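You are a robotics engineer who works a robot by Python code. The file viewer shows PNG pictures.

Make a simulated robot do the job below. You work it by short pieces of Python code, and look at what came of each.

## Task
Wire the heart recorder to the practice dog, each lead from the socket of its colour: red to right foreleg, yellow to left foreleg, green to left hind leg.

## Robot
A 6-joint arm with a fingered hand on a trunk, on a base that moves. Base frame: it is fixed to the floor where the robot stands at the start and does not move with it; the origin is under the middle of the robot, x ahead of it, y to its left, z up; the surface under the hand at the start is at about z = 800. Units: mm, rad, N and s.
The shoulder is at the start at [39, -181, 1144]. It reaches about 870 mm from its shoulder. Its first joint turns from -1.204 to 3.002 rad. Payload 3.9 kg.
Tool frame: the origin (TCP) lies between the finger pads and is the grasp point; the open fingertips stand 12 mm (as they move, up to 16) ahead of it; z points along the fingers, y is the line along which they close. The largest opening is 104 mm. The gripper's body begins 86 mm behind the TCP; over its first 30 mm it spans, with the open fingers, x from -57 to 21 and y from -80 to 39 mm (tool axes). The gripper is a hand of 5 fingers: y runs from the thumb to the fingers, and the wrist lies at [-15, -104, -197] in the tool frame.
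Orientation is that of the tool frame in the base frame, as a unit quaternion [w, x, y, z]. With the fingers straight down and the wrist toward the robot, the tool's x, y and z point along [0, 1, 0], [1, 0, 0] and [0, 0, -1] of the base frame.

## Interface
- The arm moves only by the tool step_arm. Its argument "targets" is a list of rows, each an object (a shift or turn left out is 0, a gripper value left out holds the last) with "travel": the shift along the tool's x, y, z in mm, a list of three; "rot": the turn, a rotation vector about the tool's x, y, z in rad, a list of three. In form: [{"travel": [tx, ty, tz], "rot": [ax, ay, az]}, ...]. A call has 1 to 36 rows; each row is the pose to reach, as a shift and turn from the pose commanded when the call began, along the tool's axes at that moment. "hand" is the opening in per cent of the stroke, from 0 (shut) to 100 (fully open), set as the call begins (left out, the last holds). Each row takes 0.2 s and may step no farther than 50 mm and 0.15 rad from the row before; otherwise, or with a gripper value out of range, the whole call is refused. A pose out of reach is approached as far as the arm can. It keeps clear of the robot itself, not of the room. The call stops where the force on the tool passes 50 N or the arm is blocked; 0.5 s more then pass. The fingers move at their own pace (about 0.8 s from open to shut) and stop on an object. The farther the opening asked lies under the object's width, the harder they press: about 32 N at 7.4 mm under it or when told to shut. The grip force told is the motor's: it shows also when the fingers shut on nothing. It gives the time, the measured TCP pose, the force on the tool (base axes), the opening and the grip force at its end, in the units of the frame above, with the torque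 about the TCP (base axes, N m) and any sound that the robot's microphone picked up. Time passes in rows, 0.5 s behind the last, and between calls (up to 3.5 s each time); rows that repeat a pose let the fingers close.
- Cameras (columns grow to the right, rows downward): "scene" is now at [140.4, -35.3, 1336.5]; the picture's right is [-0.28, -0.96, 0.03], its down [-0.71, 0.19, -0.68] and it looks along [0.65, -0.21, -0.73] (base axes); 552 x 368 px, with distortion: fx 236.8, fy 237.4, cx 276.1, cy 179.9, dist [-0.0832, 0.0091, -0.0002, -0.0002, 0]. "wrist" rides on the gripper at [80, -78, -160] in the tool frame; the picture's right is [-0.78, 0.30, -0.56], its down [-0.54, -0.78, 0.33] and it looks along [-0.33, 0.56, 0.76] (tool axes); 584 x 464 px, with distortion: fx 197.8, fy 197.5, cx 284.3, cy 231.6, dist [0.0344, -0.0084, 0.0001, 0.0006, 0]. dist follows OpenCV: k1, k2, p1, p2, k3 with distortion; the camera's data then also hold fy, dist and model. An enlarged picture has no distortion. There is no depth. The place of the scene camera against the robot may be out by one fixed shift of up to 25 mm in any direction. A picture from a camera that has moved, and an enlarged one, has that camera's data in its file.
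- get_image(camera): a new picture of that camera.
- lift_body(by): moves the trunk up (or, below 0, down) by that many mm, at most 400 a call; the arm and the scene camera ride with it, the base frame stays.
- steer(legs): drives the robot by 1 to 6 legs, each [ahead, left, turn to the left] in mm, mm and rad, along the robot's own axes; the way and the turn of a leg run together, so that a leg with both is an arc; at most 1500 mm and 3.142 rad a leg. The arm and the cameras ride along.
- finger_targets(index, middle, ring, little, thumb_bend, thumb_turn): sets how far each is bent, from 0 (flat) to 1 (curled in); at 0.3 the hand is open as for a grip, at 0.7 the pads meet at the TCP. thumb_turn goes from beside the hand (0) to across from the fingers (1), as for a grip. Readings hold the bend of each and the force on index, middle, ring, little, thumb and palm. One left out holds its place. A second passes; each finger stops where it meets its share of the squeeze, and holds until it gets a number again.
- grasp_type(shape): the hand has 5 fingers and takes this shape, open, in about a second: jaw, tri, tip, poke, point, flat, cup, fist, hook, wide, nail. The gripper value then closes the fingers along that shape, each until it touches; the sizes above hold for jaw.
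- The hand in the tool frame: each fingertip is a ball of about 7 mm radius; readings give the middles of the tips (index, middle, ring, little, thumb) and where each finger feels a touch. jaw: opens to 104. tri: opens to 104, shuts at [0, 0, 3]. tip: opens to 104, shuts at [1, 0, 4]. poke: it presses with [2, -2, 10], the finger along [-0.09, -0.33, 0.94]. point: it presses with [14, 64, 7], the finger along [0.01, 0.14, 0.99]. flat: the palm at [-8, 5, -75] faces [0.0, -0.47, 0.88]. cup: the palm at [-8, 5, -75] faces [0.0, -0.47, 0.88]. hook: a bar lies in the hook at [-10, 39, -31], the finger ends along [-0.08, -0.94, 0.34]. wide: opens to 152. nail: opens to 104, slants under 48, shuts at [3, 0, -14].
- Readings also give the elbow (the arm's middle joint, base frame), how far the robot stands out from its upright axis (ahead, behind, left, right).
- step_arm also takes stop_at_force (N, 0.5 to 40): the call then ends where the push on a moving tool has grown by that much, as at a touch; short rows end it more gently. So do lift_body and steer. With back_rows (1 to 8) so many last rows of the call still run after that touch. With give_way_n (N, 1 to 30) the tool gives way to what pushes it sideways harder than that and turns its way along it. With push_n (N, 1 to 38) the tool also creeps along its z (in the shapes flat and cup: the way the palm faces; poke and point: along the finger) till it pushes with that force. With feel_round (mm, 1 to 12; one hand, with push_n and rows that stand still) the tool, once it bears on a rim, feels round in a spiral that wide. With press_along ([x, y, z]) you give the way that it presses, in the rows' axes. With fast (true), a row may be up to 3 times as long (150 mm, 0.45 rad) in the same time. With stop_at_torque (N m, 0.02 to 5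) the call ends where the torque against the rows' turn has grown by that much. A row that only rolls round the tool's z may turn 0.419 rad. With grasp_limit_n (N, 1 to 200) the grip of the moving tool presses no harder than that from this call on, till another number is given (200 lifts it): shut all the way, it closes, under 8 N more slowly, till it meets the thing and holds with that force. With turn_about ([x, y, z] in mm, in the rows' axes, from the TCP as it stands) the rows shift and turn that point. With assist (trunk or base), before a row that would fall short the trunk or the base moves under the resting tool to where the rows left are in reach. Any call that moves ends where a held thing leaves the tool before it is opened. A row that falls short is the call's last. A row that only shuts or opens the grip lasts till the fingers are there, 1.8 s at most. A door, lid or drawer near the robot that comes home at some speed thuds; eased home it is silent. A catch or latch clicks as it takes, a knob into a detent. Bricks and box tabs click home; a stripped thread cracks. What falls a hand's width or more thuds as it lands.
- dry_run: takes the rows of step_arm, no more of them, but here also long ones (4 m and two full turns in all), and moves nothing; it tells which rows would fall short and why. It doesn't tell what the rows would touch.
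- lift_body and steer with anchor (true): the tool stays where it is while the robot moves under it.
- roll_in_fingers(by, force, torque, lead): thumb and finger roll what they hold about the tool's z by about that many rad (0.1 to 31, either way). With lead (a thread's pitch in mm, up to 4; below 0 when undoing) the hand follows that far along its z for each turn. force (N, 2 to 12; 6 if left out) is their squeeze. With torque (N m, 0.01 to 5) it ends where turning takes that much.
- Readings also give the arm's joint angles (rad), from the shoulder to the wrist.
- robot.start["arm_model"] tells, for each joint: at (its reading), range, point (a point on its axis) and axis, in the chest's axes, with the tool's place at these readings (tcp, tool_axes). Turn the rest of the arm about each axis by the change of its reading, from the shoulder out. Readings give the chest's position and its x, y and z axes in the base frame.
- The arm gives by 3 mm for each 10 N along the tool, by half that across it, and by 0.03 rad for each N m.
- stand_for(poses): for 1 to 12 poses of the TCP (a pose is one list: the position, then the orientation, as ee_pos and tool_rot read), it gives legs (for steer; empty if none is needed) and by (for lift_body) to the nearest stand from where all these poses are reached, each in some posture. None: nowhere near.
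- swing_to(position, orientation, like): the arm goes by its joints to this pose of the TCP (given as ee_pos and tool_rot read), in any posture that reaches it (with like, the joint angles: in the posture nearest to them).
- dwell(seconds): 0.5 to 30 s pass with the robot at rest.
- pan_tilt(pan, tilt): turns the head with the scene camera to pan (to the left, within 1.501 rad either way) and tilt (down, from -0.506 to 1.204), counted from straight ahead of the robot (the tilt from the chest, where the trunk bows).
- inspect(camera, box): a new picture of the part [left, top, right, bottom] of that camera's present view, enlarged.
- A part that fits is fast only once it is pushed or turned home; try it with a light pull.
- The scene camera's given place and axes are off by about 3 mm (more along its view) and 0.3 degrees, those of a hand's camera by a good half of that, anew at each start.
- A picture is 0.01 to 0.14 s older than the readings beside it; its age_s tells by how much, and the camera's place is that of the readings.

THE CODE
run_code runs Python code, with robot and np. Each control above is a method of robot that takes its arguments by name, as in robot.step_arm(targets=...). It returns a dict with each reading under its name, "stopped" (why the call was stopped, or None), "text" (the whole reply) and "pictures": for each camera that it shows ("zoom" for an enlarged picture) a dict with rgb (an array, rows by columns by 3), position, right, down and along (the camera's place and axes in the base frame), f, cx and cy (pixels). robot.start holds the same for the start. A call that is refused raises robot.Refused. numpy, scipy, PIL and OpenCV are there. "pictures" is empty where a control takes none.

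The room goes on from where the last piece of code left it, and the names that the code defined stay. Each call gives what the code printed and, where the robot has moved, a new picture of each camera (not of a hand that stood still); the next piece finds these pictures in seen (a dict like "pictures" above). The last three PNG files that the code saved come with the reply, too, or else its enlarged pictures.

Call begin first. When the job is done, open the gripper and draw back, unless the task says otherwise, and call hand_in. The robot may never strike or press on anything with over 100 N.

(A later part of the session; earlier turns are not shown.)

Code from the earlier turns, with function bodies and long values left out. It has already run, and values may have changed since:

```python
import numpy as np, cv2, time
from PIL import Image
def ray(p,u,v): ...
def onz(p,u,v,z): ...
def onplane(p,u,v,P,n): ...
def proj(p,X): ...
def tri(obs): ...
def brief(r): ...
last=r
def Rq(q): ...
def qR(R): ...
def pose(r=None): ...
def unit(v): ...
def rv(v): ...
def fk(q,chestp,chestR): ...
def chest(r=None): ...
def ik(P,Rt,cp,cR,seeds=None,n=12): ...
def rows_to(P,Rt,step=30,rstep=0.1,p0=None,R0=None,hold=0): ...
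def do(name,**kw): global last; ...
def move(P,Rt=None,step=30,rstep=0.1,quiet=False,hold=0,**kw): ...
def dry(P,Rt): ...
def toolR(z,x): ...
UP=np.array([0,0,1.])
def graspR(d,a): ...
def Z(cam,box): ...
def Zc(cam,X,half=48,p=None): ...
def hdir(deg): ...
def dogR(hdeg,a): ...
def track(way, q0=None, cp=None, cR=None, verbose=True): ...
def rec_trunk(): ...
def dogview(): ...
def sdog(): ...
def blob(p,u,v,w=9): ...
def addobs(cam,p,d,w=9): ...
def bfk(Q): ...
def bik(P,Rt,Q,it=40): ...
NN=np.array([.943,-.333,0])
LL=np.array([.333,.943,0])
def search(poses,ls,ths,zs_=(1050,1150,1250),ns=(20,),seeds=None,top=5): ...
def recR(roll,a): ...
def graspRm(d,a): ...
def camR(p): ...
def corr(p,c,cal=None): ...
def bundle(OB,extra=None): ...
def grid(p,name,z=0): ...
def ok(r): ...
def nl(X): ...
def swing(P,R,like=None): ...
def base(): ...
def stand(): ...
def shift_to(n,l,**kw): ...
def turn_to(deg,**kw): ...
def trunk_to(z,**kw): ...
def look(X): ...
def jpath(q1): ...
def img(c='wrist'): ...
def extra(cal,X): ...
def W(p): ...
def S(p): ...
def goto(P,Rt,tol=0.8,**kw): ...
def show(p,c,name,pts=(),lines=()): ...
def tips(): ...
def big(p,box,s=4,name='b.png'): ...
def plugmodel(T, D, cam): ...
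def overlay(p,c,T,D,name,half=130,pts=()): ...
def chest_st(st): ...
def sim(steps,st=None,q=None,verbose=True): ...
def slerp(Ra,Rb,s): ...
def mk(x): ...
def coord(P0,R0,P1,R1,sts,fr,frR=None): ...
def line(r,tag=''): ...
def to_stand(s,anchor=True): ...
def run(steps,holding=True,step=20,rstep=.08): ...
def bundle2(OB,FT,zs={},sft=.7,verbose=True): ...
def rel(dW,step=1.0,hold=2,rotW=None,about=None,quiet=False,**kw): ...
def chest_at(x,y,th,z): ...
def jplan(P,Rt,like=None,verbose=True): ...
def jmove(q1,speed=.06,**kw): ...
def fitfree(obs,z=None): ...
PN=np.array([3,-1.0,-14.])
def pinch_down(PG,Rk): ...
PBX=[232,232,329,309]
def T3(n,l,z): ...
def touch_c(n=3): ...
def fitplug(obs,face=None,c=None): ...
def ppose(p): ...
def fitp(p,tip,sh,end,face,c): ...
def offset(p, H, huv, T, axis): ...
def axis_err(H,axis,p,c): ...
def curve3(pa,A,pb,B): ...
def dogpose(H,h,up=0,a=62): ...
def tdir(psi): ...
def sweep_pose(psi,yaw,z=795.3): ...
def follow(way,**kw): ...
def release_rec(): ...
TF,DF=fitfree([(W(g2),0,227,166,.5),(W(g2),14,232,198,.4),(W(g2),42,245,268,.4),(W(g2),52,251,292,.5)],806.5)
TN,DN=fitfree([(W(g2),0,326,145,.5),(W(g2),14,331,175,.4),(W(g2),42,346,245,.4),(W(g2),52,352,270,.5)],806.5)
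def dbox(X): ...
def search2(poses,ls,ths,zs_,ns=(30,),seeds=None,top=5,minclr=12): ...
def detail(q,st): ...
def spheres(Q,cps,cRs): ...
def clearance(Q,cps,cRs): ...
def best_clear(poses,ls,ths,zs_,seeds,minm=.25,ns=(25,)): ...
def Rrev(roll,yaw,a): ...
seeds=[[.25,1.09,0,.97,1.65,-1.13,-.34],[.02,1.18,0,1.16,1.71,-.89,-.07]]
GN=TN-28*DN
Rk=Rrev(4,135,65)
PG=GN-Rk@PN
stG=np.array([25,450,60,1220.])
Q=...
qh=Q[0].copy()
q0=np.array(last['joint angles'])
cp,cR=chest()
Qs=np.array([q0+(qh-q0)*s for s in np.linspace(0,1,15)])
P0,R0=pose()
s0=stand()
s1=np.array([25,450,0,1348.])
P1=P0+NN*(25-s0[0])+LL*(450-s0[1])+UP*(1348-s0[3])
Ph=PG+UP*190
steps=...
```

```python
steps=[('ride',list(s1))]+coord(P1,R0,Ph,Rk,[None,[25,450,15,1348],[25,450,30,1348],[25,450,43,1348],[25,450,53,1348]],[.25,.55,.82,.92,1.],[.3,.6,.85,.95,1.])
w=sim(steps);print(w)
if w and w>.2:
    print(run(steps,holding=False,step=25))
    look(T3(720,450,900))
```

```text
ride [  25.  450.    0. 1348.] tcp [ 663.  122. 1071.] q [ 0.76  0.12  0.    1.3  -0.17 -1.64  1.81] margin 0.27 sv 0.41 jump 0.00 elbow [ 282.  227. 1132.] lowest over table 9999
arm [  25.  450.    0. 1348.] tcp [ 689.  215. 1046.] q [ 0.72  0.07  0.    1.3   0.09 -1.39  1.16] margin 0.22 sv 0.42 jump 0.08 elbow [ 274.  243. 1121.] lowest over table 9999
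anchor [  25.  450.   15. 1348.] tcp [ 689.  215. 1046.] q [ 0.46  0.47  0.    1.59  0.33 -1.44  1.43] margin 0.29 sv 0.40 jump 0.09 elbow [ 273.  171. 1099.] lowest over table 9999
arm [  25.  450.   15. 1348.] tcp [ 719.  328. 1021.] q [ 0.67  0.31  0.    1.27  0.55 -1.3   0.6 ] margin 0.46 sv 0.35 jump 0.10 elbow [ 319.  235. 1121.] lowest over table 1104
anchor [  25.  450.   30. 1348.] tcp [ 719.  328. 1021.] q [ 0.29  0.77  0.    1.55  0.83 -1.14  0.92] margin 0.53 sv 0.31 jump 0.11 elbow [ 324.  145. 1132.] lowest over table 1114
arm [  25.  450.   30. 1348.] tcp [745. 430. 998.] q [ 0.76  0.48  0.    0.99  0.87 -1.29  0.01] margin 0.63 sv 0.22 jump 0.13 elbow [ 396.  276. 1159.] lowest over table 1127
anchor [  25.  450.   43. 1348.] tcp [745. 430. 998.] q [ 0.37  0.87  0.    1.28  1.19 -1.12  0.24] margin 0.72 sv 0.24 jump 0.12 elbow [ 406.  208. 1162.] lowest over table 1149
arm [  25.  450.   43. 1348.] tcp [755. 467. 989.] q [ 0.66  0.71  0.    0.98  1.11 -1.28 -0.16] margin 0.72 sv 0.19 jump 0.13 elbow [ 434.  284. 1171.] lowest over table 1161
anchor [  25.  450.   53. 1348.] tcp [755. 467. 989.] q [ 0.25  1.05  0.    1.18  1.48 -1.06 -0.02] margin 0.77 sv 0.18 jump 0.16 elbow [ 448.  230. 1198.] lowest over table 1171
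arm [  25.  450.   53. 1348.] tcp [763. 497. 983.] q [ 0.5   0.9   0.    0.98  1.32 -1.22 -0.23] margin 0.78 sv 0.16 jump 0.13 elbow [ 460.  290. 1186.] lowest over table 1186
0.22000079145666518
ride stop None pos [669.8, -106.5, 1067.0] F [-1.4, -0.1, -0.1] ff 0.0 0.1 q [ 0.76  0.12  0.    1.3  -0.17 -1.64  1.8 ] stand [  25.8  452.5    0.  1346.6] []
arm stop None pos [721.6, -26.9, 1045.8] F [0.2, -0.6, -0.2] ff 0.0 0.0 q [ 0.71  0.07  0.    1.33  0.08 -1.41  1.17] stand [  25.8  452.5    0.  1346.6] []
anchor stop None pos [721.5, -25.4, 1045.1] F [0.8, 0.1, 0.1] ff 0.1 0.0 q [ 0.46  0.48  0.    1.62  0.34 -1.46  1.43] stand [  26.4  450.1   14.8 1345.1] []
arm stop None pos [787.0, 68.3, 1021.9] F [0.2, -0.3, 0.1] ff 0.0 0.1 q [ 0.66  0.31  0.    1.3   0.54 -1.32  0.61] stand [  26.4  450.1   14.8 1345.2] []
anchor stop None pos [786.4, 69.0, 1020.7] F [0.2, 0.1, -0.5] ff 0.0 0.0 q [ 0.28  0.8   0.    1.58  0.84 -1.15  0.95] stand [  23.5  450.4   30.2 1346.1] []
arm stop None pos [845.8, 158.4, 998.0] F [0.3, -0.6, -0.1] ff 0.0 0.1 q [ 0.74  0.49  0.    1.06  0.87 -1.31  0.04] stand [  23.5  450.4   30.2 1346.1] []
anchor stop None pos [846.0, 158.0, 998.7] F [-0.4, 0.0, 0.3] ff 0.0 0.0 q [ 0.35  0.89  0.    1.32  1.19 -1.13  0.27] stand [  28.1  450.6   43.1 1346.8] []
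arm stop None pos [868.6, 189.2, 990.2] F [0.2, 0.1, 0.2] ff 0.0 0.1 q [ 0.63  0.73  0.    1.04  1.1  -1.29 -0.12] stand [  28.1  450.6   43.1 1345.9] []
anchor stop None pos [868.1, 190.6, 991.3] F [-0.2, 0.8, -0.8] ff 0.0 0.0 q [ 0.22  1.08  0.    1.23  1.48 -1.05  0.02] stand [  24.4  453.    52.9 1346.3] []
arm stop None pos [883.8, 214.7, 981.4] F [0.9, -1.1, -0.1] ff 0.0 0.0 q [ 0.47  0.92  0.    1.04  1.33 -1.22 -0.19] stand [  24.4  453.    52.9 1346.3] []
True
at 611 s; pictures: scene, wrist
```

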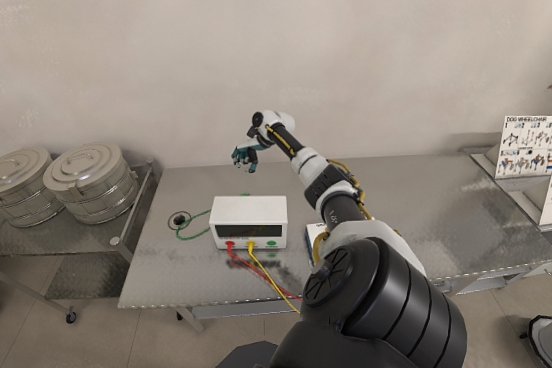

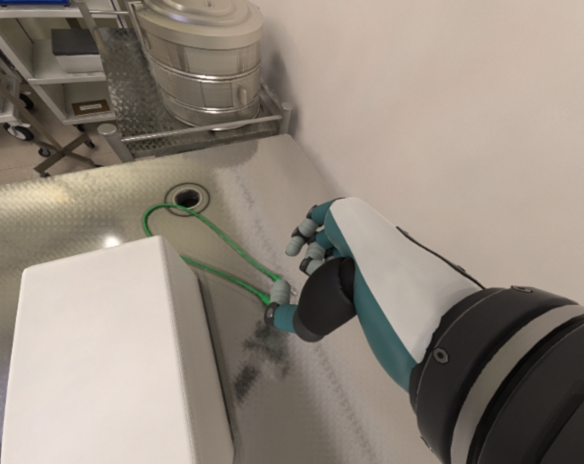

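```python
def clr():
    cp,cR=chest();return np.round(clearance(np.array([last['joint angles']]),cp[None],cR[None])).ravel()
print(clr())
r=do('steer',legs=[[0.,0.,float(np.radians(60-stand()[2]))]],anchor=True);line(r);print(clr())
r=do('lift_body',by=-70.,stop_at_force=5);line(r);print(clr(),nl(pose()[0]),nl(PG))
z1=Zc('scene',T3(700,440,950),half=60)
```

```text
[  82.  164. 1081.]
 stop None pos [884.3, 215.1, 981.7] F [-0.7, 0.1, 0.2] ff 0.0 0.0 q [ 0.09  1.2   0.    1.14  1.7  -0.98 -0.16] stand [  27.2  450.4   60.2 1346.3] []
[  84.  162. 1082.]
 stop None pos [884.1, 213.8, 912.1] F [0.9, 0.2, 0.1] ff 0.0 0.0 q [ 0.07  1.22  0.    1.16  1.74 -0.96 -0.16] stand [  27.2  450.4   60.2 1276.7] []
[  66.  164. 1011.] [763. 496. 912.] [763. 497. 793.]
at 618 s; pictures: scene, wrist, 655_zoom.png
```

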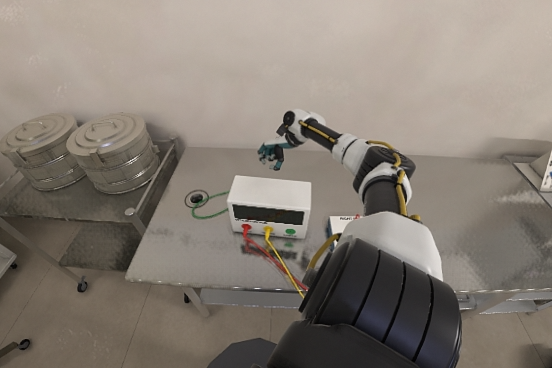

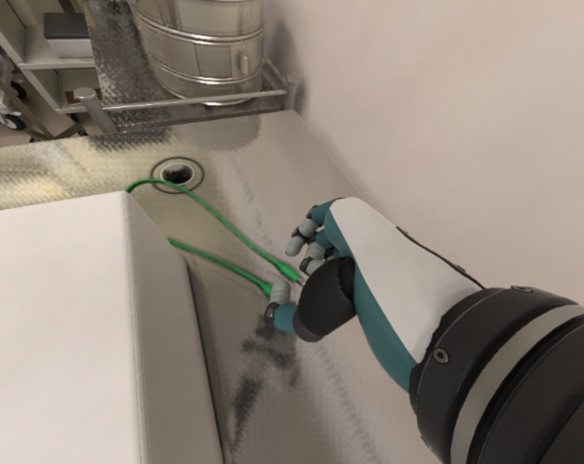

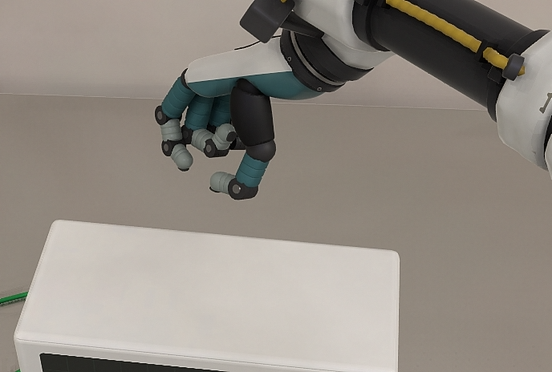

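```python
r=do('lift_body',by=-57.,stop_at_force=5);line(r);print(clr(),nl(pose()[0]))
r=goto(PG+UP*45,Rk,step=5,stop_at_force=4,hand=22);print(clr())
z1=Zc('scene',T3(680,380,960),half=50);Image.fromarray(z1['rgb']).save('a.png')
z2=Z('wrist',[222,222,338,314]);show(z2,'w','b.png',pts=[GN,TN,TN-52*DN,TF,TF-52*DF])
```

```text
stop None pos [885.2, 215.3, 855.1] F [0.0, -0.5, 0.0] ff 0.2 0.0 q [ 0.02  1.26  0.    1.18  1.82 -0.92 -0.17] stand [  27.2  450.4   60.2 1220. ] []
[ 64. 164. 954.] [763. 498. 855.]
stop None | t 623.6 pos [885.4, 215.7, 839.0] q [-0.201, 0.528, 0.82, 0.087] F [-0.6, 0.7, 0.0] T [0.02, 0.02, 0.0] open 23.6 grip 0.0
   joints [0.063, 1.208, 0.0, 1.148, 1.761, -0.929, -0.18] base [175.6, 415.6, 0.711] trunk [-322.0, 135.0] ff [0.1, 0.0, 0.1, 0.0, 0.0, 0.0]
   >> joints allow a turn about the tool's z of: [1.92, -0.349]
[ 50. 165. 937.]
at 624 s; pictures: scene, wrist, a.png, b.png
```

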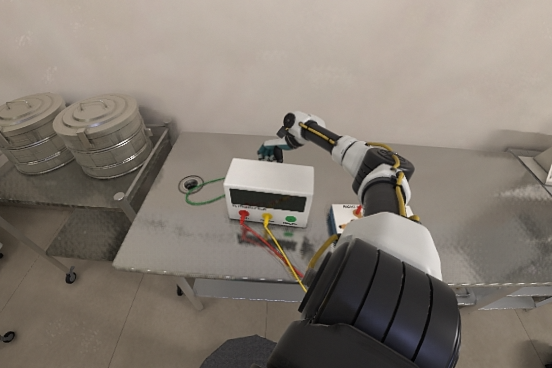

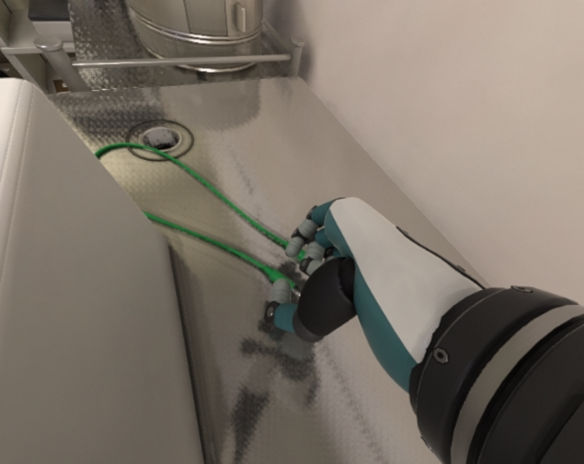

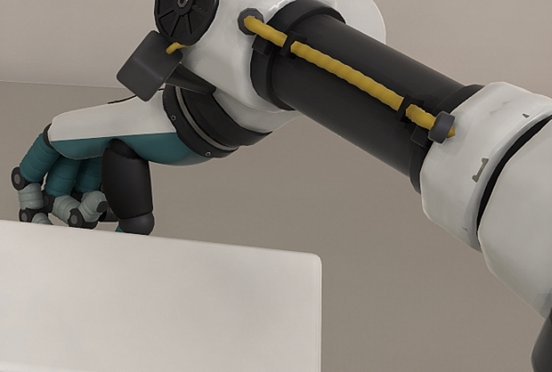

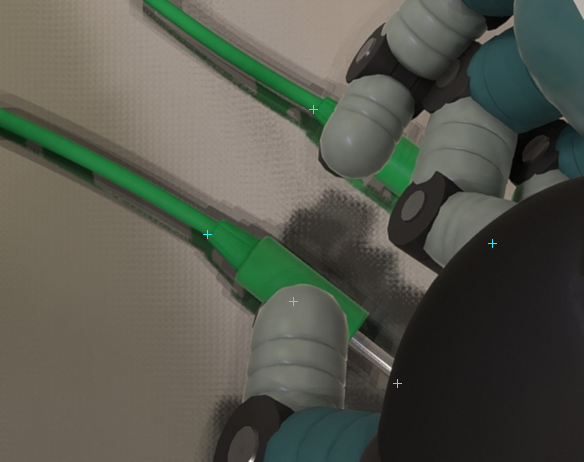

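```python
q2=W(z2)
TN2,DN2=fitfree([(q2,52,213,227,.5),(q2,14,356,331,.5),(q2,42,255,258,.7)],806.5)
GN=TN2-29*DN2;GN[2]=806.5;PG=GN-Rk@PN
r=goto(PG+UP*17,Rk,step=3,stop_at_force=3);print(clr(),tips())
z1=Zc('scene',T3(680,380,960),half=50);Image.fromarray(z1['rgb']).save('a.png')
z2=Z('wrist',PBX);show(z2,'w','b.png',pts=[GN,TN2,TN2-52*DN2]+[np.r_[t[:2],807] for t in tips()])
```

```text
tip [894.095 184.153 806.223] dir [ 0.162 -0.987 -0.012] psi -61.2 res [ 0.9  0.7 -0.  -0.  -1.2 -1.  -0.1  0.2]
stop None | t 626.0 pos [887.7, 214.3, 810.0] q [-0.202, 0.527, 0.821, 0.087] F [-0.3, 0.7, 0.5] T [-0.01, 0.0, 0.01] open 23.6 grip 0.0
   joints [0.161, 1.11, 0.0, 1.045, 1.676, -0.972, -0.253] base [175.6, 415.6, 0.711] trunk [-322.0, 135.0] ff [0.0, 0.0, 0.0, 0.1, 0.0, 0.0]
   >> joints allow a turn about the tool's z of: [1.92, -0.175]
[ 31. 162. 909.] [array([907.275, 220.206, 822.293]), array([873.941, 203.349, 824.399])]
at 626 s; pictures: scene, wrist, a.png, b.png
```

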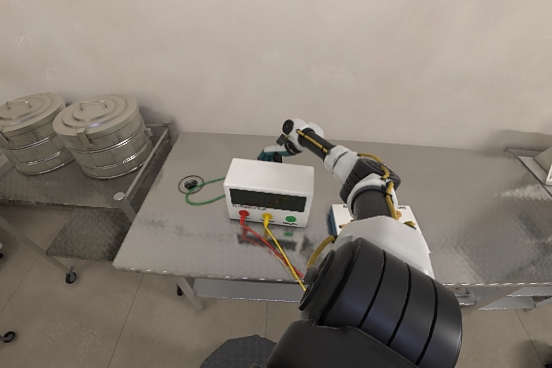

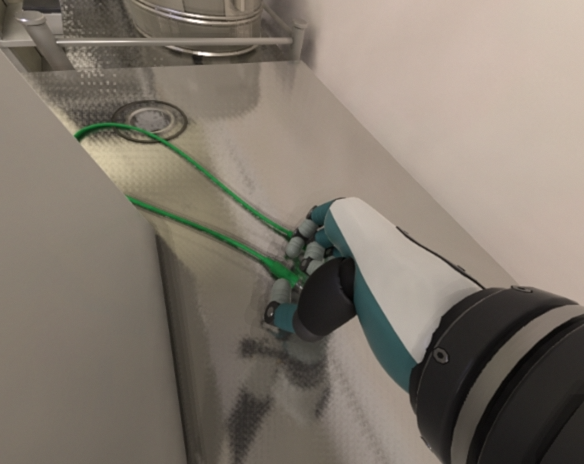

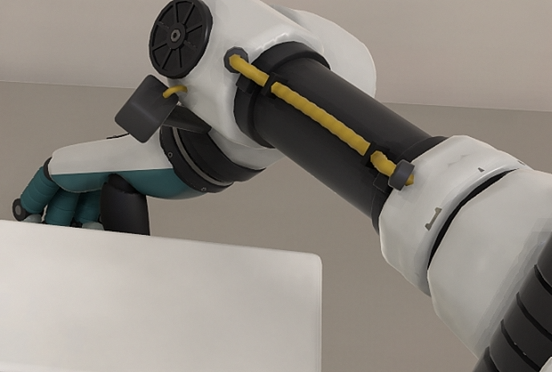

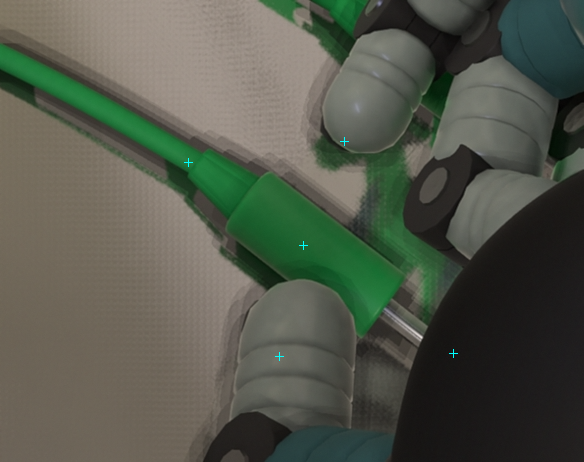

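```python
yv=unit(np.r_[Rk[:2,1],0])
PG=PG-yv*4
r=move(PG+UP*15,Rk,step=2,stop_at_force=3,quiet=True)
print(pinch_down(PG,Rk),clr())
z2=Z('wrist',PBX)
```

```text
stop stopped in row 6: the force on the tool changed by as much as was asked; the commanded pose now lies on the row's line, as far along as the tool got | t 628.7 pos [884.7, 215.2, 801.1] q [-0.201, 0.528, 0.82, 0.087] F [0.1, 0.4, 0.4] T [0.0, -0.01, -0.02] open 22.3 grip 0.0
   joints [0.157, 1.098, 0.0, 1.037, 1.674, -0.965, -0.267] base [175.6, 415.6, 0.711] trunk [-325.0, 133.0] ff [0.0, 0.1, 0.0, 0.0, 0.0, 0.0]
   >> joints allow a turn about the tool's z of: [1.92, -0.175]
   >> stopped in row 6: the force on the tool changed by as much as was asked; the commanded pose now lies on the row's line, as far along as the tool got
stop None | t 630.7 pos [883.5, 214.1, 797.1] q [-0.202, 0.527, 0.821, 0.087] F [-0.4, 0.3, 0.1] T [0.02, 0.0, 0.0] open 22.4 grip 0.0
   joints [0.169, 1.084, 0.0, 1.021, 1.663, -0.969, -0.279] base [175.6, 415.6, 0.711] trunk [-325.0, 133.0] ff [0.1, 0.0, 0.1, 0.1, 0.0, 0.0]
   >> mean force: [-0.09, -0.22, 0.05]
   >> joints allow a turn about the tool's z of: [1.92, -0.175]
[array([902.917, 219.009, 808.378]), array([869.741, 203.149, 811.499])]
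stop None | t 633.9 pos [883.5, 213.9, 797.2] q [-0.201, 0.528, 0.82, 0.087] F [0.1, -0.4, 0.4] T [-0.02, 0.0, -0.03] open 5.5 grip 6.7
   joints [0.169, 1.084, 0.0, 1.019, 1.663, -0.969, -0.279] base [175.6, 415.6, 0.711] trunk [-325.0, 133.0] ff [5.9, 0.1, 0.0, 0.1, 6.0, 0.1]
   >> mean force: [-0.06, -0.1, 0.53]
   >> touch: [[3.1, 4.7, -10.4], -, -, -, [1.3, -8.0, -11.6]]
   >> joints allow a turn about the tool's z of: [1.92, -0.175]
[array([893.957, 217.012, 809.498]), array([874.517, 204.936, 812.635])] [[4.0, 9.9, -12.5], [-7.9, -2.8, -58.8], [-24.9, -4.4, -64.7], [-36.4, -5.9, -70.7], [2.3, -13.0, -15.0]]
stop None | t 634.9 pos [883.5, 214.0, 797.2] q [-0.201, 0.528, 0.82, 0.087] F [0.5, 0.6, 0.6] T [-0.03, 0.0, 0.01] open 4.1 grip 6.4
   joints [0.169, 1.084, 0.0, 1.021, 1.663, -0.967, -0.279] base [175.6, 415.6, 0.711] trunk [-325.0, 133.0] ff [7.4, 0.0, 0.0, 0.1, 6.8, 0.1]
   >> mean force: [-0.12, 0.14, 0.78]
   >> touch: [[3.2, 3.8, -10.2], -, -, -, [0.9, -7.5, -11.4]]
   >> joints allow a turn about the tool's z of: [1.92, -0.175]
stop None | t 637.8 pos [885.4, 214.7, 803.0] q [-0.201, 0.528, 0.82, 0.087] F [0.2, 0.1, 0.3] T [-0.01, 0.03, 0.01] open 3.3 grip 13.4
   joints [0.157, 1.098, 0.0, 1.04, 1.672, -0.965, -0.264] base [175.6, 415.6, 0.711] trunk [-325.0, 133.0] ff [12.8, 0.0, 0.0, 0.0, 12.4, 0.0]
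   >> mean force: [0.15, 0.0, -0.06]
   >> touch: [[7.1, 4.6, -7.8], -, -, -, [6.8, -8.2, -7.8]]
   >> joints allow a turn about the tool's z of: [1.92, -0.175]
[[7.0, 8.4, -11.6], [-8.3, -2.2, -58.8], [-25.5, -4.3, -66.3], [-36.5, -4.5, -70.6], [3.0, -12.6, -14.8]]
True [ 25. 165. 901.]
at 638 s; pictures: scene, wrist, 676_zoom.png
```

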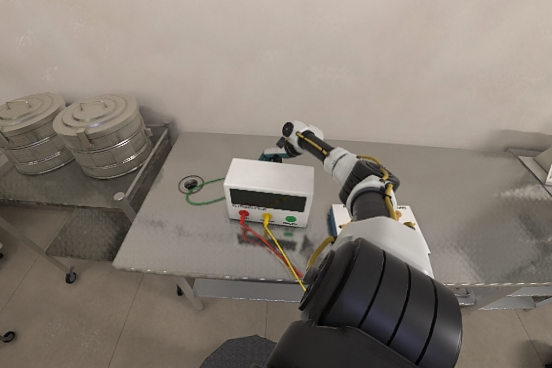

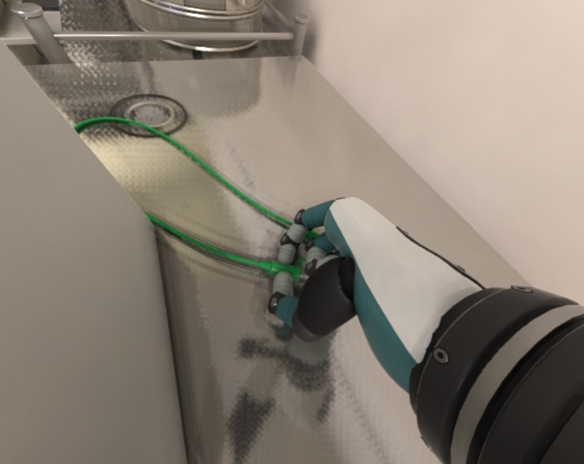

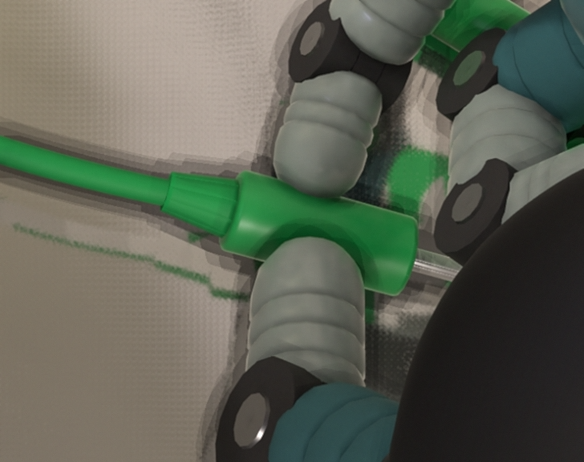

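```python
r=do('lift_body',by=50.,stop_at_force=6);line(r);print(clr())
s=stand()
if ok(r) and r['finger forces'][0]>3:
    print(run([('ride',[26,s[1]-350,s[2],s[3]])]));print(clr(),nl(pose()[0]))
    look(T3(760,350,850))
```

```text
stop None pos [884.3, 215.1, 851.7] F [0.1, -0.7, 0.0] ff 12.8 12.9 q [ 0.18  1.07  0.    1.01  1.62 -0.99 -0.27] stand [  27.2  450.4   60.2 1271.3] []
[ 62. 164. 952.]
ride stop None pos [762.4, -118.9, 852.8] F [0.7, 0.8, 0.2] ff 16.7 16.1 q [ 0.18  1.07  0.    1.01  1.63 -0.99 -0.27] stand [  24.4  102.4   59.7 1271.6] []
True
[220. 168. 953.] [759. 142. 853.]
at 646 s; pictures: scene, wrist
```

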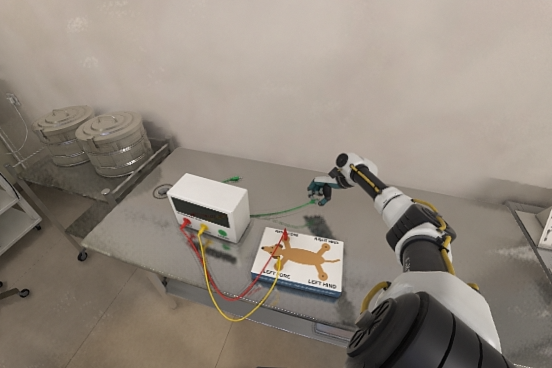

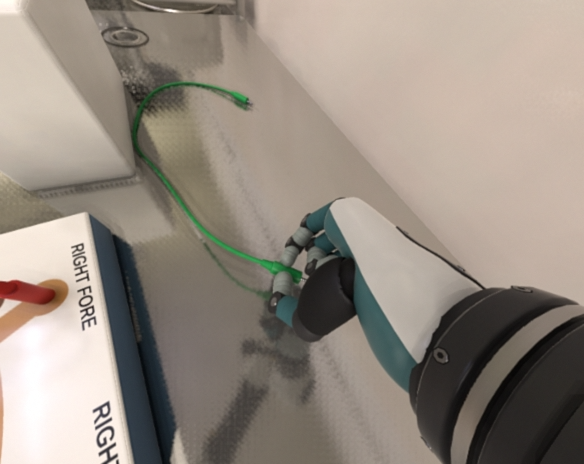

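```python
s=stand()
print(run([('ride',[24,-420,s[2],s[3]])]));print(clr(),nl(pose()[0]))
look(T3(740,-100,820))
sc=Zc('scene',T3(760,-50,810),half=110)
```

```text
ride stop None pos [588.1, -614.1, 851.3] F [-0.3, 0.3, -0.7] ff 20.0 20.3 q [ 0.18  1.07  0.    1.01  1.63 -0.99 -0.27] stand [  23.4 -423.5   59.7 1270.5] []
True
[712. 169. 951.] [ 759. -383.  851.]
at 652 s; pictures: scene, wrist, 685_zoom.png
```

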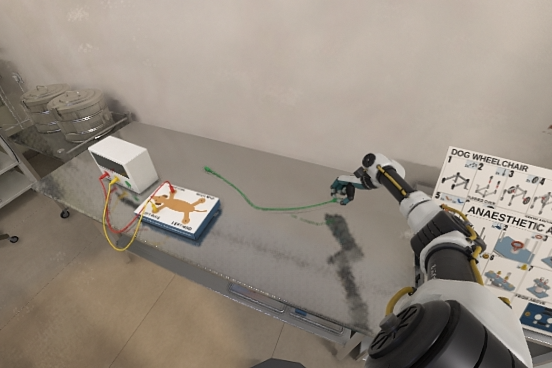

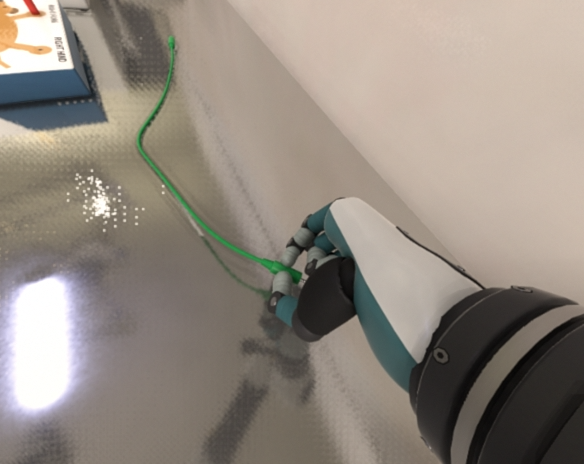

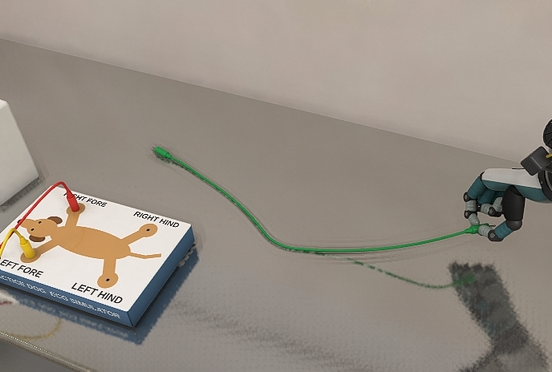

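```python
q=S(sc)
for uv in [(153,148),(170,159),(200,178),(235,205),(265,238),(290,249),(330,251),(380,247)]: print(uv,nl(onz(q,*uv,804)))
zs1=Zc('scene',onz(q,162,153,806),half=24)
zw1=Z('wrist',[140,15,215,75])
for yaw in (160,180,200,220):
    for a in (65,80):
        R_=Rrev(0,yaw,a);print(yaw,a)
        search([(T3(680,-380,800),R_)],range(-600,0,60),range(0,120,12),(1150,1250,1330),seeds=[list(last['joint angles']),[.2,1.0,0,1.2,1.5,-1.2,-1.5]],top=2)
```

```text
(153, 148) [794. 217. 804.]
(170, 159) [778. 170. 804.]
(200, 178) [754.  92. 804.]
(235, 205) [717.   3. 804.]
(265, 238) [670. -76. 804.]
(290, 249) [ 664. -122.  804.]
(330, 251) [ 683. -181.  804.]
(380, 247) [ 720. -250.  804.]
160 65
  0.58 (20, -600, 60, 1150) [ 0.52  0.87  0.    1.28  1.4  -1.31 -0.27] elbow z [963]
  0.55 (20, -480, 48, 1150) [ 0.57  0.8   0.    1.28  1.4  -1.45 -0.4 ] elbow z [955]
160 80
  0.68 (20, -480, 48, 1150) [ 0.42  0.82  0.    1.55  1.2  -1.32 -0.33] elbow z [942]
  0.67 (20, -480, 48, 1250) [ 0.44  0.62  0.    1.21  1.07 -1.22 -0.6 ] elbow z [1015]
180 65
  0.41 (20, -480, 60, 1150) [ 0.45  1.06  0.    1.1   1.73 -1.55 -0.76] elbow z [1005]
  0.39 (20, -540, 60, 1150) [ 0.65  0.89  0.    1.02  1.5  -1.61 -0.72] elbow z [986]
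180 80
  0.56 (20, -600, 60, 1150) [ 0.59  0.81  0.    1.3   1.27 -1.44 -0.63] elbow z [959]
  0.52 (20, -540, 60, 1150) [ 0.36  1.02  0.    1.41  1.52 -1.31 -0.63] elbow z [988]
200 65
  0.25 (20, -480, 72, 1150) [ 0.29  1.24  0.    0.86  1.94 -1.7  -1.16] elbow z [1046]
  0.22 (20, -540, 72, 1150) [ 0.6   1.07  0.    0.77  1.63 -1.79 -1.1 ] elbow z [1023]
200 80
  0.44 (20, -480, 60, 1150) [ 0.41  1.07  0.    1.24  1.66 -1.56 -1.06] elbow z [1005]
  0.39 (20, -600, 72, 1150) [ 0.36  1.13  0.    1.17  1.71 -1.43 -0.99] elbow z [1020]
220 65
  0.12 (20, -480, 84, 1150) [ 0.09  1.33  0.    0.6   2.03 -1.87 -1.59] elbow z [1070]
  0.12 (20, -420, 84, 1150) [-0.32  1.43  0.    0.58  2.38 -1.8  -1.76] elbow z [1093]
220 80
  0.30 (20, -540, 72, 1150) [ 0.4   1.15  0.    1.04  1.73 -1.7  -1.37] elbow z [1027]
  0.25 (20, -360, 60, 1150) [ 0.26  1.23  0.    1.09  1.84 -1.76 -1.56] elbow z [1043]
at 652 s; pictures: 688_zoom.png, 689_zoom.png
```

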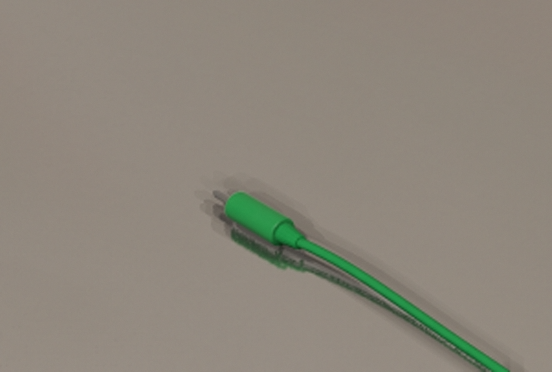

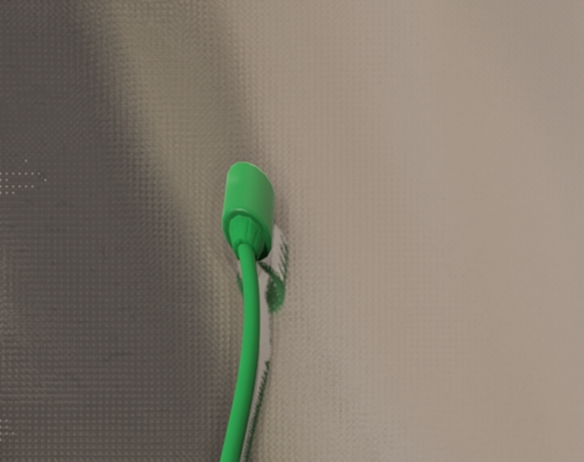

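```python
print(nl(last['elbow']),stand())
PA=T3(610,-400,850);RA=Rrev(0,160,72)
PB_=T3(700,-290,825);RB=Rrev(0,205,82)
for stB in ([24,-420,60,1170],[24,-380,60,1170],[24,-420,66,1170],[24,-360,54,1170]):
    steps=[('anchor',[24,-423,60,1190]),('arm',PA,RA),('arm',(PA+PB_)/2,slerp(RA,RB,.5)),('anchor',stB),('arm',PB_,RB),('arm',PB_-UP*32,RB)]
    print(stB,sim(steps))
```

```text
[ 466. -603. 1119.] [  23.4 -423.5   59.7 1270.5]
anchor [  24. -423.   60. 1190.] tcp [ 760. -381.  859.] q [-0.18  1.47  0.    1.25  2.12 -0.77 -0.2 ] margin 0.74 sv 0.07 jump 0.26 elbow [ 492. -636. 1152.] lowest over table 1118
arm FAIL 1 / 6 [-0.577  1.749  0.     1.204  2.815 -0.653 -0.654]
[24, -420, 60, 1170] None
anchor [  24. -423.   60. 1190.] tcp [ 760. -381.  859.] q [-0.18  1.47  0.    1.25  2.12 -0.77 -0.2 ] margin 0.74 sv 0.07 jump 0.26 elbow [ 492. -636. 1152.] lowest over table 1118
arm FAIL 1 / 6 [-0.577  1.749  0.     1.204  2.815 -0.653 -0.654]
[24, -380, 60, 1170] None
anchor [  24. -423.   60. 1190.] tcp [ 760. -381.  859.] q [-0.18  1.47  0.    1.25  2.12 -0.77 -0.2 ] margin 0.74 sv 0.07 jump 0.26 elbow [ 492. -636. 1152.] lowest over table 1118
arm FAIL 1 / 6 [-0.577  1.749  0.     1.204  2.815 -0.653 -0.654]
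[24, -420, 66, 1170] None
anchor [  24. -423.   60. 1190.] tcp [ 760. -381.  859.] q [-0.18  1.47  0.    1.25  2.12 -0.77 -0.2 ] margin 0.74 sv 0.07 jump 0.26 elbow [ 492. -636. 1152.] lowest over table 1118
arm FAIL 1 / 6 [-0.577  1.749  0.     1.204  2.815 -0.653 -0.654]
[24, -360, 54, 1170] None
at 652 s; pictures: none, as the robot has not moved
```

```python
PA=T3(630,-390,845);RA=Rrev(0,160,75)
PB_=T3(700,-290,825);RB=Rrev(0,205,82)
for s1_,s2_,s3_ in [([24,-423,46,1270],[24,-423,48,1200],[24,-400,56,1170]),([24,-423,42,1270],[24,-400,44,1200],[24,-360,54,1170]),([24,-423,46,1270],[24,-423,50,1180],[24,-423,60,1150])]:
    steps=[('arm',T3(740,-385,850),Rrev(2,140,70)),('anchor',s1_),('arm',PA,RA),('anchor',s2_),('arm',(PA+PB_)/2,slerp(RA,RB,.5)),('anchor',s3_),('arm',PB_,RB),('arm',PB_-UP*32,RB)]
    print(sim(steps))
```

```text
arm [  23.4 -423.5   59.7 1270.5] tcp [ 740. -385.  850.] q [ 0.01  1.13  0.    1.16  1.69 -0.88 -0.31] margin 1.05 sv 0.16 jump 0.09 elbow [ 461. -629. 1130.] lowest over table 1125
anchor [  24. -423.   46. 1270.] tcp [ 740. -385.  850.] q [ 0.58  0.7   0.    0.94  1.14 -1.21 -0.42] margin 0.79 sv 0.18 jump 0.18 elbow [ 432. -573. 1074.] lowest over table 1074
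arm [  24. -423.   46. 1270.] tcp [ 630. -390.  845.] q [ 0.14  0.83  0.    1.52  1.34 -1.18 -0.45] margin 0.79 sv 0.23 jump 0.18 elbow [ 382. -668. 1054.] lowest over table 1053
anchor [  24. -423.   48. 1200.] tcp [ 630. -390.  845.] q [-0.02  1.19  0.    1.73  1.6  -0.98 -0.28] margin 0.78 sv 0.17 jump 0.21 elbow [ 419. -716. 1074.] lowest over table 1053
arm [  24. -423.   48. 1200.] tcp [ 665. -340.  835.] q [ 0.53  0.76  0.    1.31  1.33 -1.57 -0.8 ] margin 0.44 sv 0.22 jump 0.20 elbow [ 438. -577.  999.] lowest over table 999
anchor [  24. -400.   56. 1170.] tcp [ 665. -340.  835.] q [ 0.06  1.3   0.    1.49  1.91 -1.17 -0.79] margin 0.58 sv 0.13 jump 0.36 elbow [ 474. -630. 1081.] lowest over table 1016
arm [  24. -400.   56. 1170.] tcp [ 700. -290.  825.] q [ 0.75  0.82  0.    1.01  1.32 -1.79 -1.24] margin 0.22 sv 0.17 jump 0.22 elbow [ 486. -477. 1009.] lowest over table 1006
arm [  24. -400.   56. 1170.] tcp [ 700. -290.  793.] q [ 0.76  0.78  0.    0.91  1.27 -1.75 -1.32] margin 0.24 sv 0.15 jump 0.05 elbow [ 482. -465. 1003.] lowest over table 1003
0.22011848403819867
arm [  23.4 -423.5   59.7 1270.5] tcp [ 740. -385.  850.] q [ 0.01  1.13  0.    1.16  1.69 -0.88 -0.31] margin 1.05 sv 0.16 jump 0.09 elbow [ 461. -629. 1130.] lowest over table 1125
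anchor [  24. -423.   42. 1270.] tcp [ 740. -385.  850.] q [ 0.72  0.6   0.    0.83  1.04 -1.24 -0.49] margin 0.75 sv 0.16 jump 0.19 elbow [ 430. -555. 1081.] lowest over table 1075
arm [  24. -423.   42. 1270.] tcp [ 630. -390.  845.] q [ 0.28  0.69  0.    1.46  1.22 -1.31 -0.49] margin 0.70 sv 0.22 jump 0.21 elbow [ 369. -644. 1033.] lowest over table 1033
anchor [  24. -400.   44. 1200.] tcp [ 630. -390.  845.] q [ 0.11  1.05  0.    1.7   1.52 -1.15 -0.33] margin 0.74 sv 0.21 jump 0.21 elbow [ 398. -694. 1039.] lowest over table 1025
arm [  24. -400.   44. 1200.] tcp [ 665. -340.  835.] q [ 0.6   0.69  0.    1.27  1.26 -1.63 -0.85] margin 0.37 sv 0.25 jump 0.16 elbow [ 429. -555.  995.] lowest over table 994
anchor [  24. -360.   54. 1170.] tcp [ 665. -340.  835.] q [-0.01  1.37  0.    1.47  2.02 -1.14 -0.89] margin 0.46 sv 0.11 jump 0.36 elbow [ 468. -613. 1102.] lowest over table 1002
arm [  24. -360.   54. 1170.] tcp [ 700. -290.  825.] q [ 0.71  0.86  0.    1.03  1.37 -1.8  -1.27] margin 0.21 sv 0.16 jump 0.23 elbow [ 482. -467. 1010.] lowest over table 1010
arm [  24. -360.   54. 1170.] tcp [ 700. -290.  793.] q [ 0.72  0.81  0.    0.94  1.31 -1.76 -1.35] margin 0.22 sv 0.15 jump 0.05 elbow [ 479. -455. 1003.] lowest over table 1003
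0.20617016832302082
arm [  23.4 -423.5   59.7 1270.5] tcp [ 740. -385.  850.] q [ 0.01  1.13  0.    1.16  1.69 -0.88 -0.31] margin 1.05 sv 0.16 jump 0.09 elbow [ 461. -629. 1130.] lowest over table 1125
anchor [  24. -423.   46. 1270.] tcp [ 740. -385.  850.] q [ 0.58  0.7   0.    0.94  1.14 -1.21 -0.42] margin 0.79 sv 0.18 jump 0.18 elbow [ 432. -573. 1074.] lowest over table 1074
arm [  24. -423.   46. 1270.] tcp [ 630. -390.  845.] q [ 0.14  0.83  0.    1.52  1.34 -1.18 -0.45] margin 0.79 sv 0.23 jump 0.18 elbow [ 382. -668. 1054.] lowest over table 1053
anchor [  24. -423.   50. 1180.] tcp [ 630. -390.  845.] q [-0.39  1.69  0.    1.75  2.22 -0.54 -0.51] margin 0.64 sv 0.01 jump 0.61 elbow [ 464. -694. 1202.] lowest over table 1057
arm [  24. -423.   50. 1180.] tcp [ 665. -340.  835.] q [ 0.47  0.87  0.    1.4   1.44 -1.52 -0.73] margin 0.48 sv 0.14 jump 0.49 elbow [ 448. -597.  994.] lowest over table 994
anchor FAIL 3 / 3 [-0.364  1.742  0.     1.441  2.574 -0.859 -1.083]
None
at 652 s; pictures: none, as the robot has not moved
```

```python
PA=T3(630,-290,845);RA=Rrev(0,163,77)
PB_=T3(695,-230,825);RB=Rrev(0,202,85)
steps=[('ride',[24,-313,59.7,1270]),('arm',T3(740,-275,850),Rrev(2,140,70)),('anchor',[24,-313,46,1270]),('arm',PA,RA),('arm',(PA+PB_)/2,slerp(RA,RB,.5)),('anchor',[24,-313,52,1210]),('arm',PA*.2+PB_*.8,slerp(RA,RB,.8)),('anchor',[24,-313,57,1185]),('arm',PB_,RB),('arm',PB_-UP*32,RB)]
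w=sim(steps);print(w)
if w and w>.25:
    print(run(steps[:5]));look(T3(700,-100,820));sc=Zc('scene',T3(720,-50,810),half=130)
```

```text
ride [  24.  -313.    59.7 1270. ] tcp [ 760. -271.  859.] q [ 0.18  1.07  0.    1.01  1.63 -0.99 -0.27] margin 0.97 sv 0.15 jump 0.00 elbow [ 468. -491. 1120.] lowest over table 1120
arm [  24.  -313.    59.7 1270. ] tcp [ 740. -275.  850.] q [-0.    1.13  0.    1.17  1.69 -0.87 -0.31] margin 1.06 sv 0.16 jump 0.09 elbow [ 462. -520. 1131.] lowest over table 1125
anchor [  24. -313.   46. 1270.] tcp [ 740. -275.  850.] q [ 0.58  0.7   0.    0.94  1.14 -1.21 -0.42] margin 0.79 sv 0.18 jump 0.18 elbow [ 432. -463. 1074.] lowest over table 1074
arm [  24. -313.   46. 1270.] tcp [ 630. -290.  845.] q [ 0.13  0.86  0.    1.53  1.36 -1.18 -0.51] margin 0.79 sv 0.22 jump 0.15 elbow [ 383. -565. 1059.] lowest over table 1056
arm [  24. -313.   46. 1270.] tcp [ 663. -260.  835.] q [ 0.5   0.66  0.    1.13  1.23 -1.48 -1.02] margin 0.52 sv 0.23 jump 0.13 elbow [ 414. -465. 1053.] lowest over table 1049
anchor [  24. -313.   52. 1210.] tcp [ 663. -260.  835.] q [ 0.25  1.    0.    1.43  1.57 -1.34 -0.81] margin 0.57 sv 0.22 jump 0.19 elbow [ 442. -529. 1042.] lowest over table 1037
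arm [  24. -313.   52. 1210.] tcp [ 682. -242.  829.] q [ 0.51  0.84  0.    1.2   1.39 -1.58 -1.09] margin 0.43 sv 0.21 jump 0.14 elbow [ 453. -460. 1024.] lowest over table 1024
anchor [  24. -313.   57. 1185.] tcp [ 682. -242.  829.] q [ 0.28  1.1   0.    1.34  1.69 -1.41 -1.01] margin 0.49 sv 0.18 jump 0.16 elbow [ 474. -498. 1044.] lowest over table 1028
arm [  24. -313.   57. 1185.] tcp [ 695. -230.  825.] q [ 0.48  0.97  0.    1.18  1.52 -1.6  -1.18] margin 0.41 sv 0.19 jump 0.10 elbow [ 478. -450. 1024.] lowest over table 1024
arm [  24. -313.   57. 1185.] tcp [ 695. -230.  793.] q [ 0.5   0.91  0.    1.1   1.46 -1.58 -1.26] margin 0.42 sv 0.18 jump 0.04 elbow [ 473. -438. 1012.] lowest over table 1012
0.3748046678027026
ride stop None pos [625.9, -508.6, 852.0] F [-0.6, 1.0, 0.0] ff 25.7 26.3 q [ 0.18  1.07  0.    1.01  1.62 -0.99 -0.27] stand [  21.7 -315.    59.7 1270.9] []
arm stop None pos [605.2, -507.8, 851.5] F [0.0, -0.3, 0.2] ff 25.5 26.4 q [-0.03  1.16  0.    1.2   1.7  -0.85 -0.29] stand [  21.6 -315.1   59.7 1270.9] []
anchor stop None pos [605.7, -505.4, 849.8] F [0.8, -0.5, 0.3] ff 26.8 28.4 q [ 0.57  0.71  0.    0.98  1.14 -1.21 -0.4 ] stand [  24.1 -314.    46.  1270.4] []
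arm stop None pos [497.5, -484.2, 846.3] F [0.7, -0.3, -0.9] ff 27.2 28.9 q [ 0.12  0.86  0.    1.55  1.35 -1.19 -0.49] stand [  24.1 -313.9   46.  1269.5] []
arm stop None pos [538.3, -464.8, 833.6] F [0.5, -0.1, 0.7] ff 0.1 0.0 q [ 0.49  0.66  0.    1.14  1.22 -1.48 -1.01] stand [  24.2 -313.9   46.  1269.9] []
ABORT
t: 661.8
ee_pos: [538.3, -464.8, 833.6]
tool_rot: [-0.074, 0.147, 0.986, 0.018]
force: [0.5, -0.1, 0.7]
wrist_torque: [0.0, 0.01, 0.03]
opening: 0.1
grasp_force: 25.6
shape: nail
bend: [0.77, 1.0, 1.0, 1.0, 1.0, 1.0]
finger forces: [0.1, 0.0, 0.0, 0.0, 0.0, 0.0]
fingertips: [[5.5, 1.8, -15.1], [-8.3, -2.2, -58.8], [-25.5, -4.3, -66.3], [-36.5, -4.5, -70.6], [0.6, -6.7, -17.8]]
joint angles: [0.492, 0.663, 0.0, 1.145, 1.222, -1.48, -1.007]
elbow: [231.6, -574.2, 1053.0]
joints allow a turn about the tool's z of: [3.142, -0.349]
trunk travel left (down, up): [-374.0, 84.0]
robot x, y, heading: [-81.7, -304.0, 0.464]
stands out: [553.0, 300.0, 284.0, 586.0]
chest position: [-102.5, -318.0, 1269.9]
chest axes: [[0.894, 0.4476, -0.0208], [-0.4476, 0.8942, 0.0037], [0.0203, 0.006, 0.9998]]
head pan, tilt: [-0.665, 0.716]
False
at 663 s; pictures: scene, wrist, 697_zoom.png
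```

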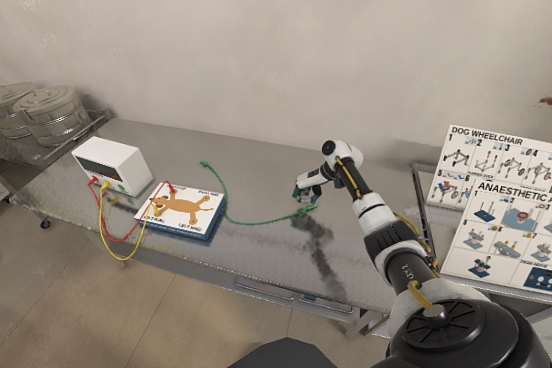

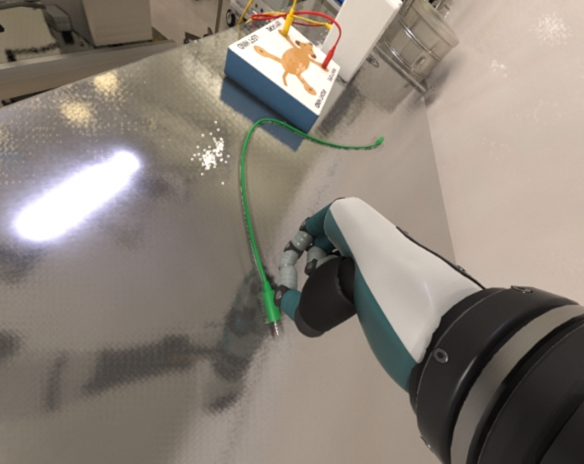

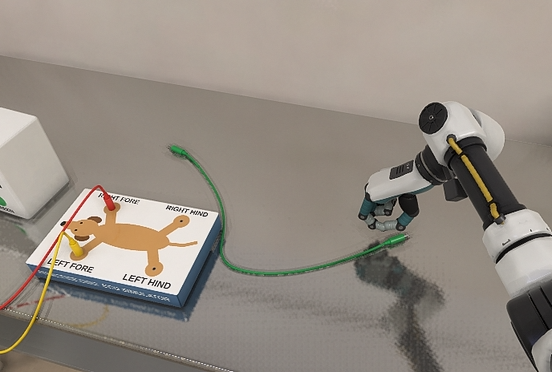

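```python
q=S(sc)
for uv in [(170,147),(185,154),(207,178),(224,215),(221,250),(240,270),(300,271),(350,259),(385,245),(411,238)]: print(uv,nl(onz(q,*uv,805)))
zs1=Zc('scene',onz(q,395,242,806),half=20)
zw1=Z('wrist',[225,272,322,349])
zs2=Zc('scene',onz(q,178,150,806),half=20)
```

```text
(170, 147) [794. 213. 805.]
(185, 154) [782. 173. 805.]
(207, 178) [729.  99. 805.]
(224, 215) [648.  29. 805.]
(221, 250) [573.   3. 805.]
(240, 270) [544. -44. 805.]
(300, 271) [ 568. -141.  805.]
(350, 259) [ 613. -215.  805.]
(385, 245) [ 658. -268.  805.]
(411, 238) [ 685. -309.  805.]
at 663 s; pictures: 700_zoom.png, 701_zoom.png, 703_zoom.png
```

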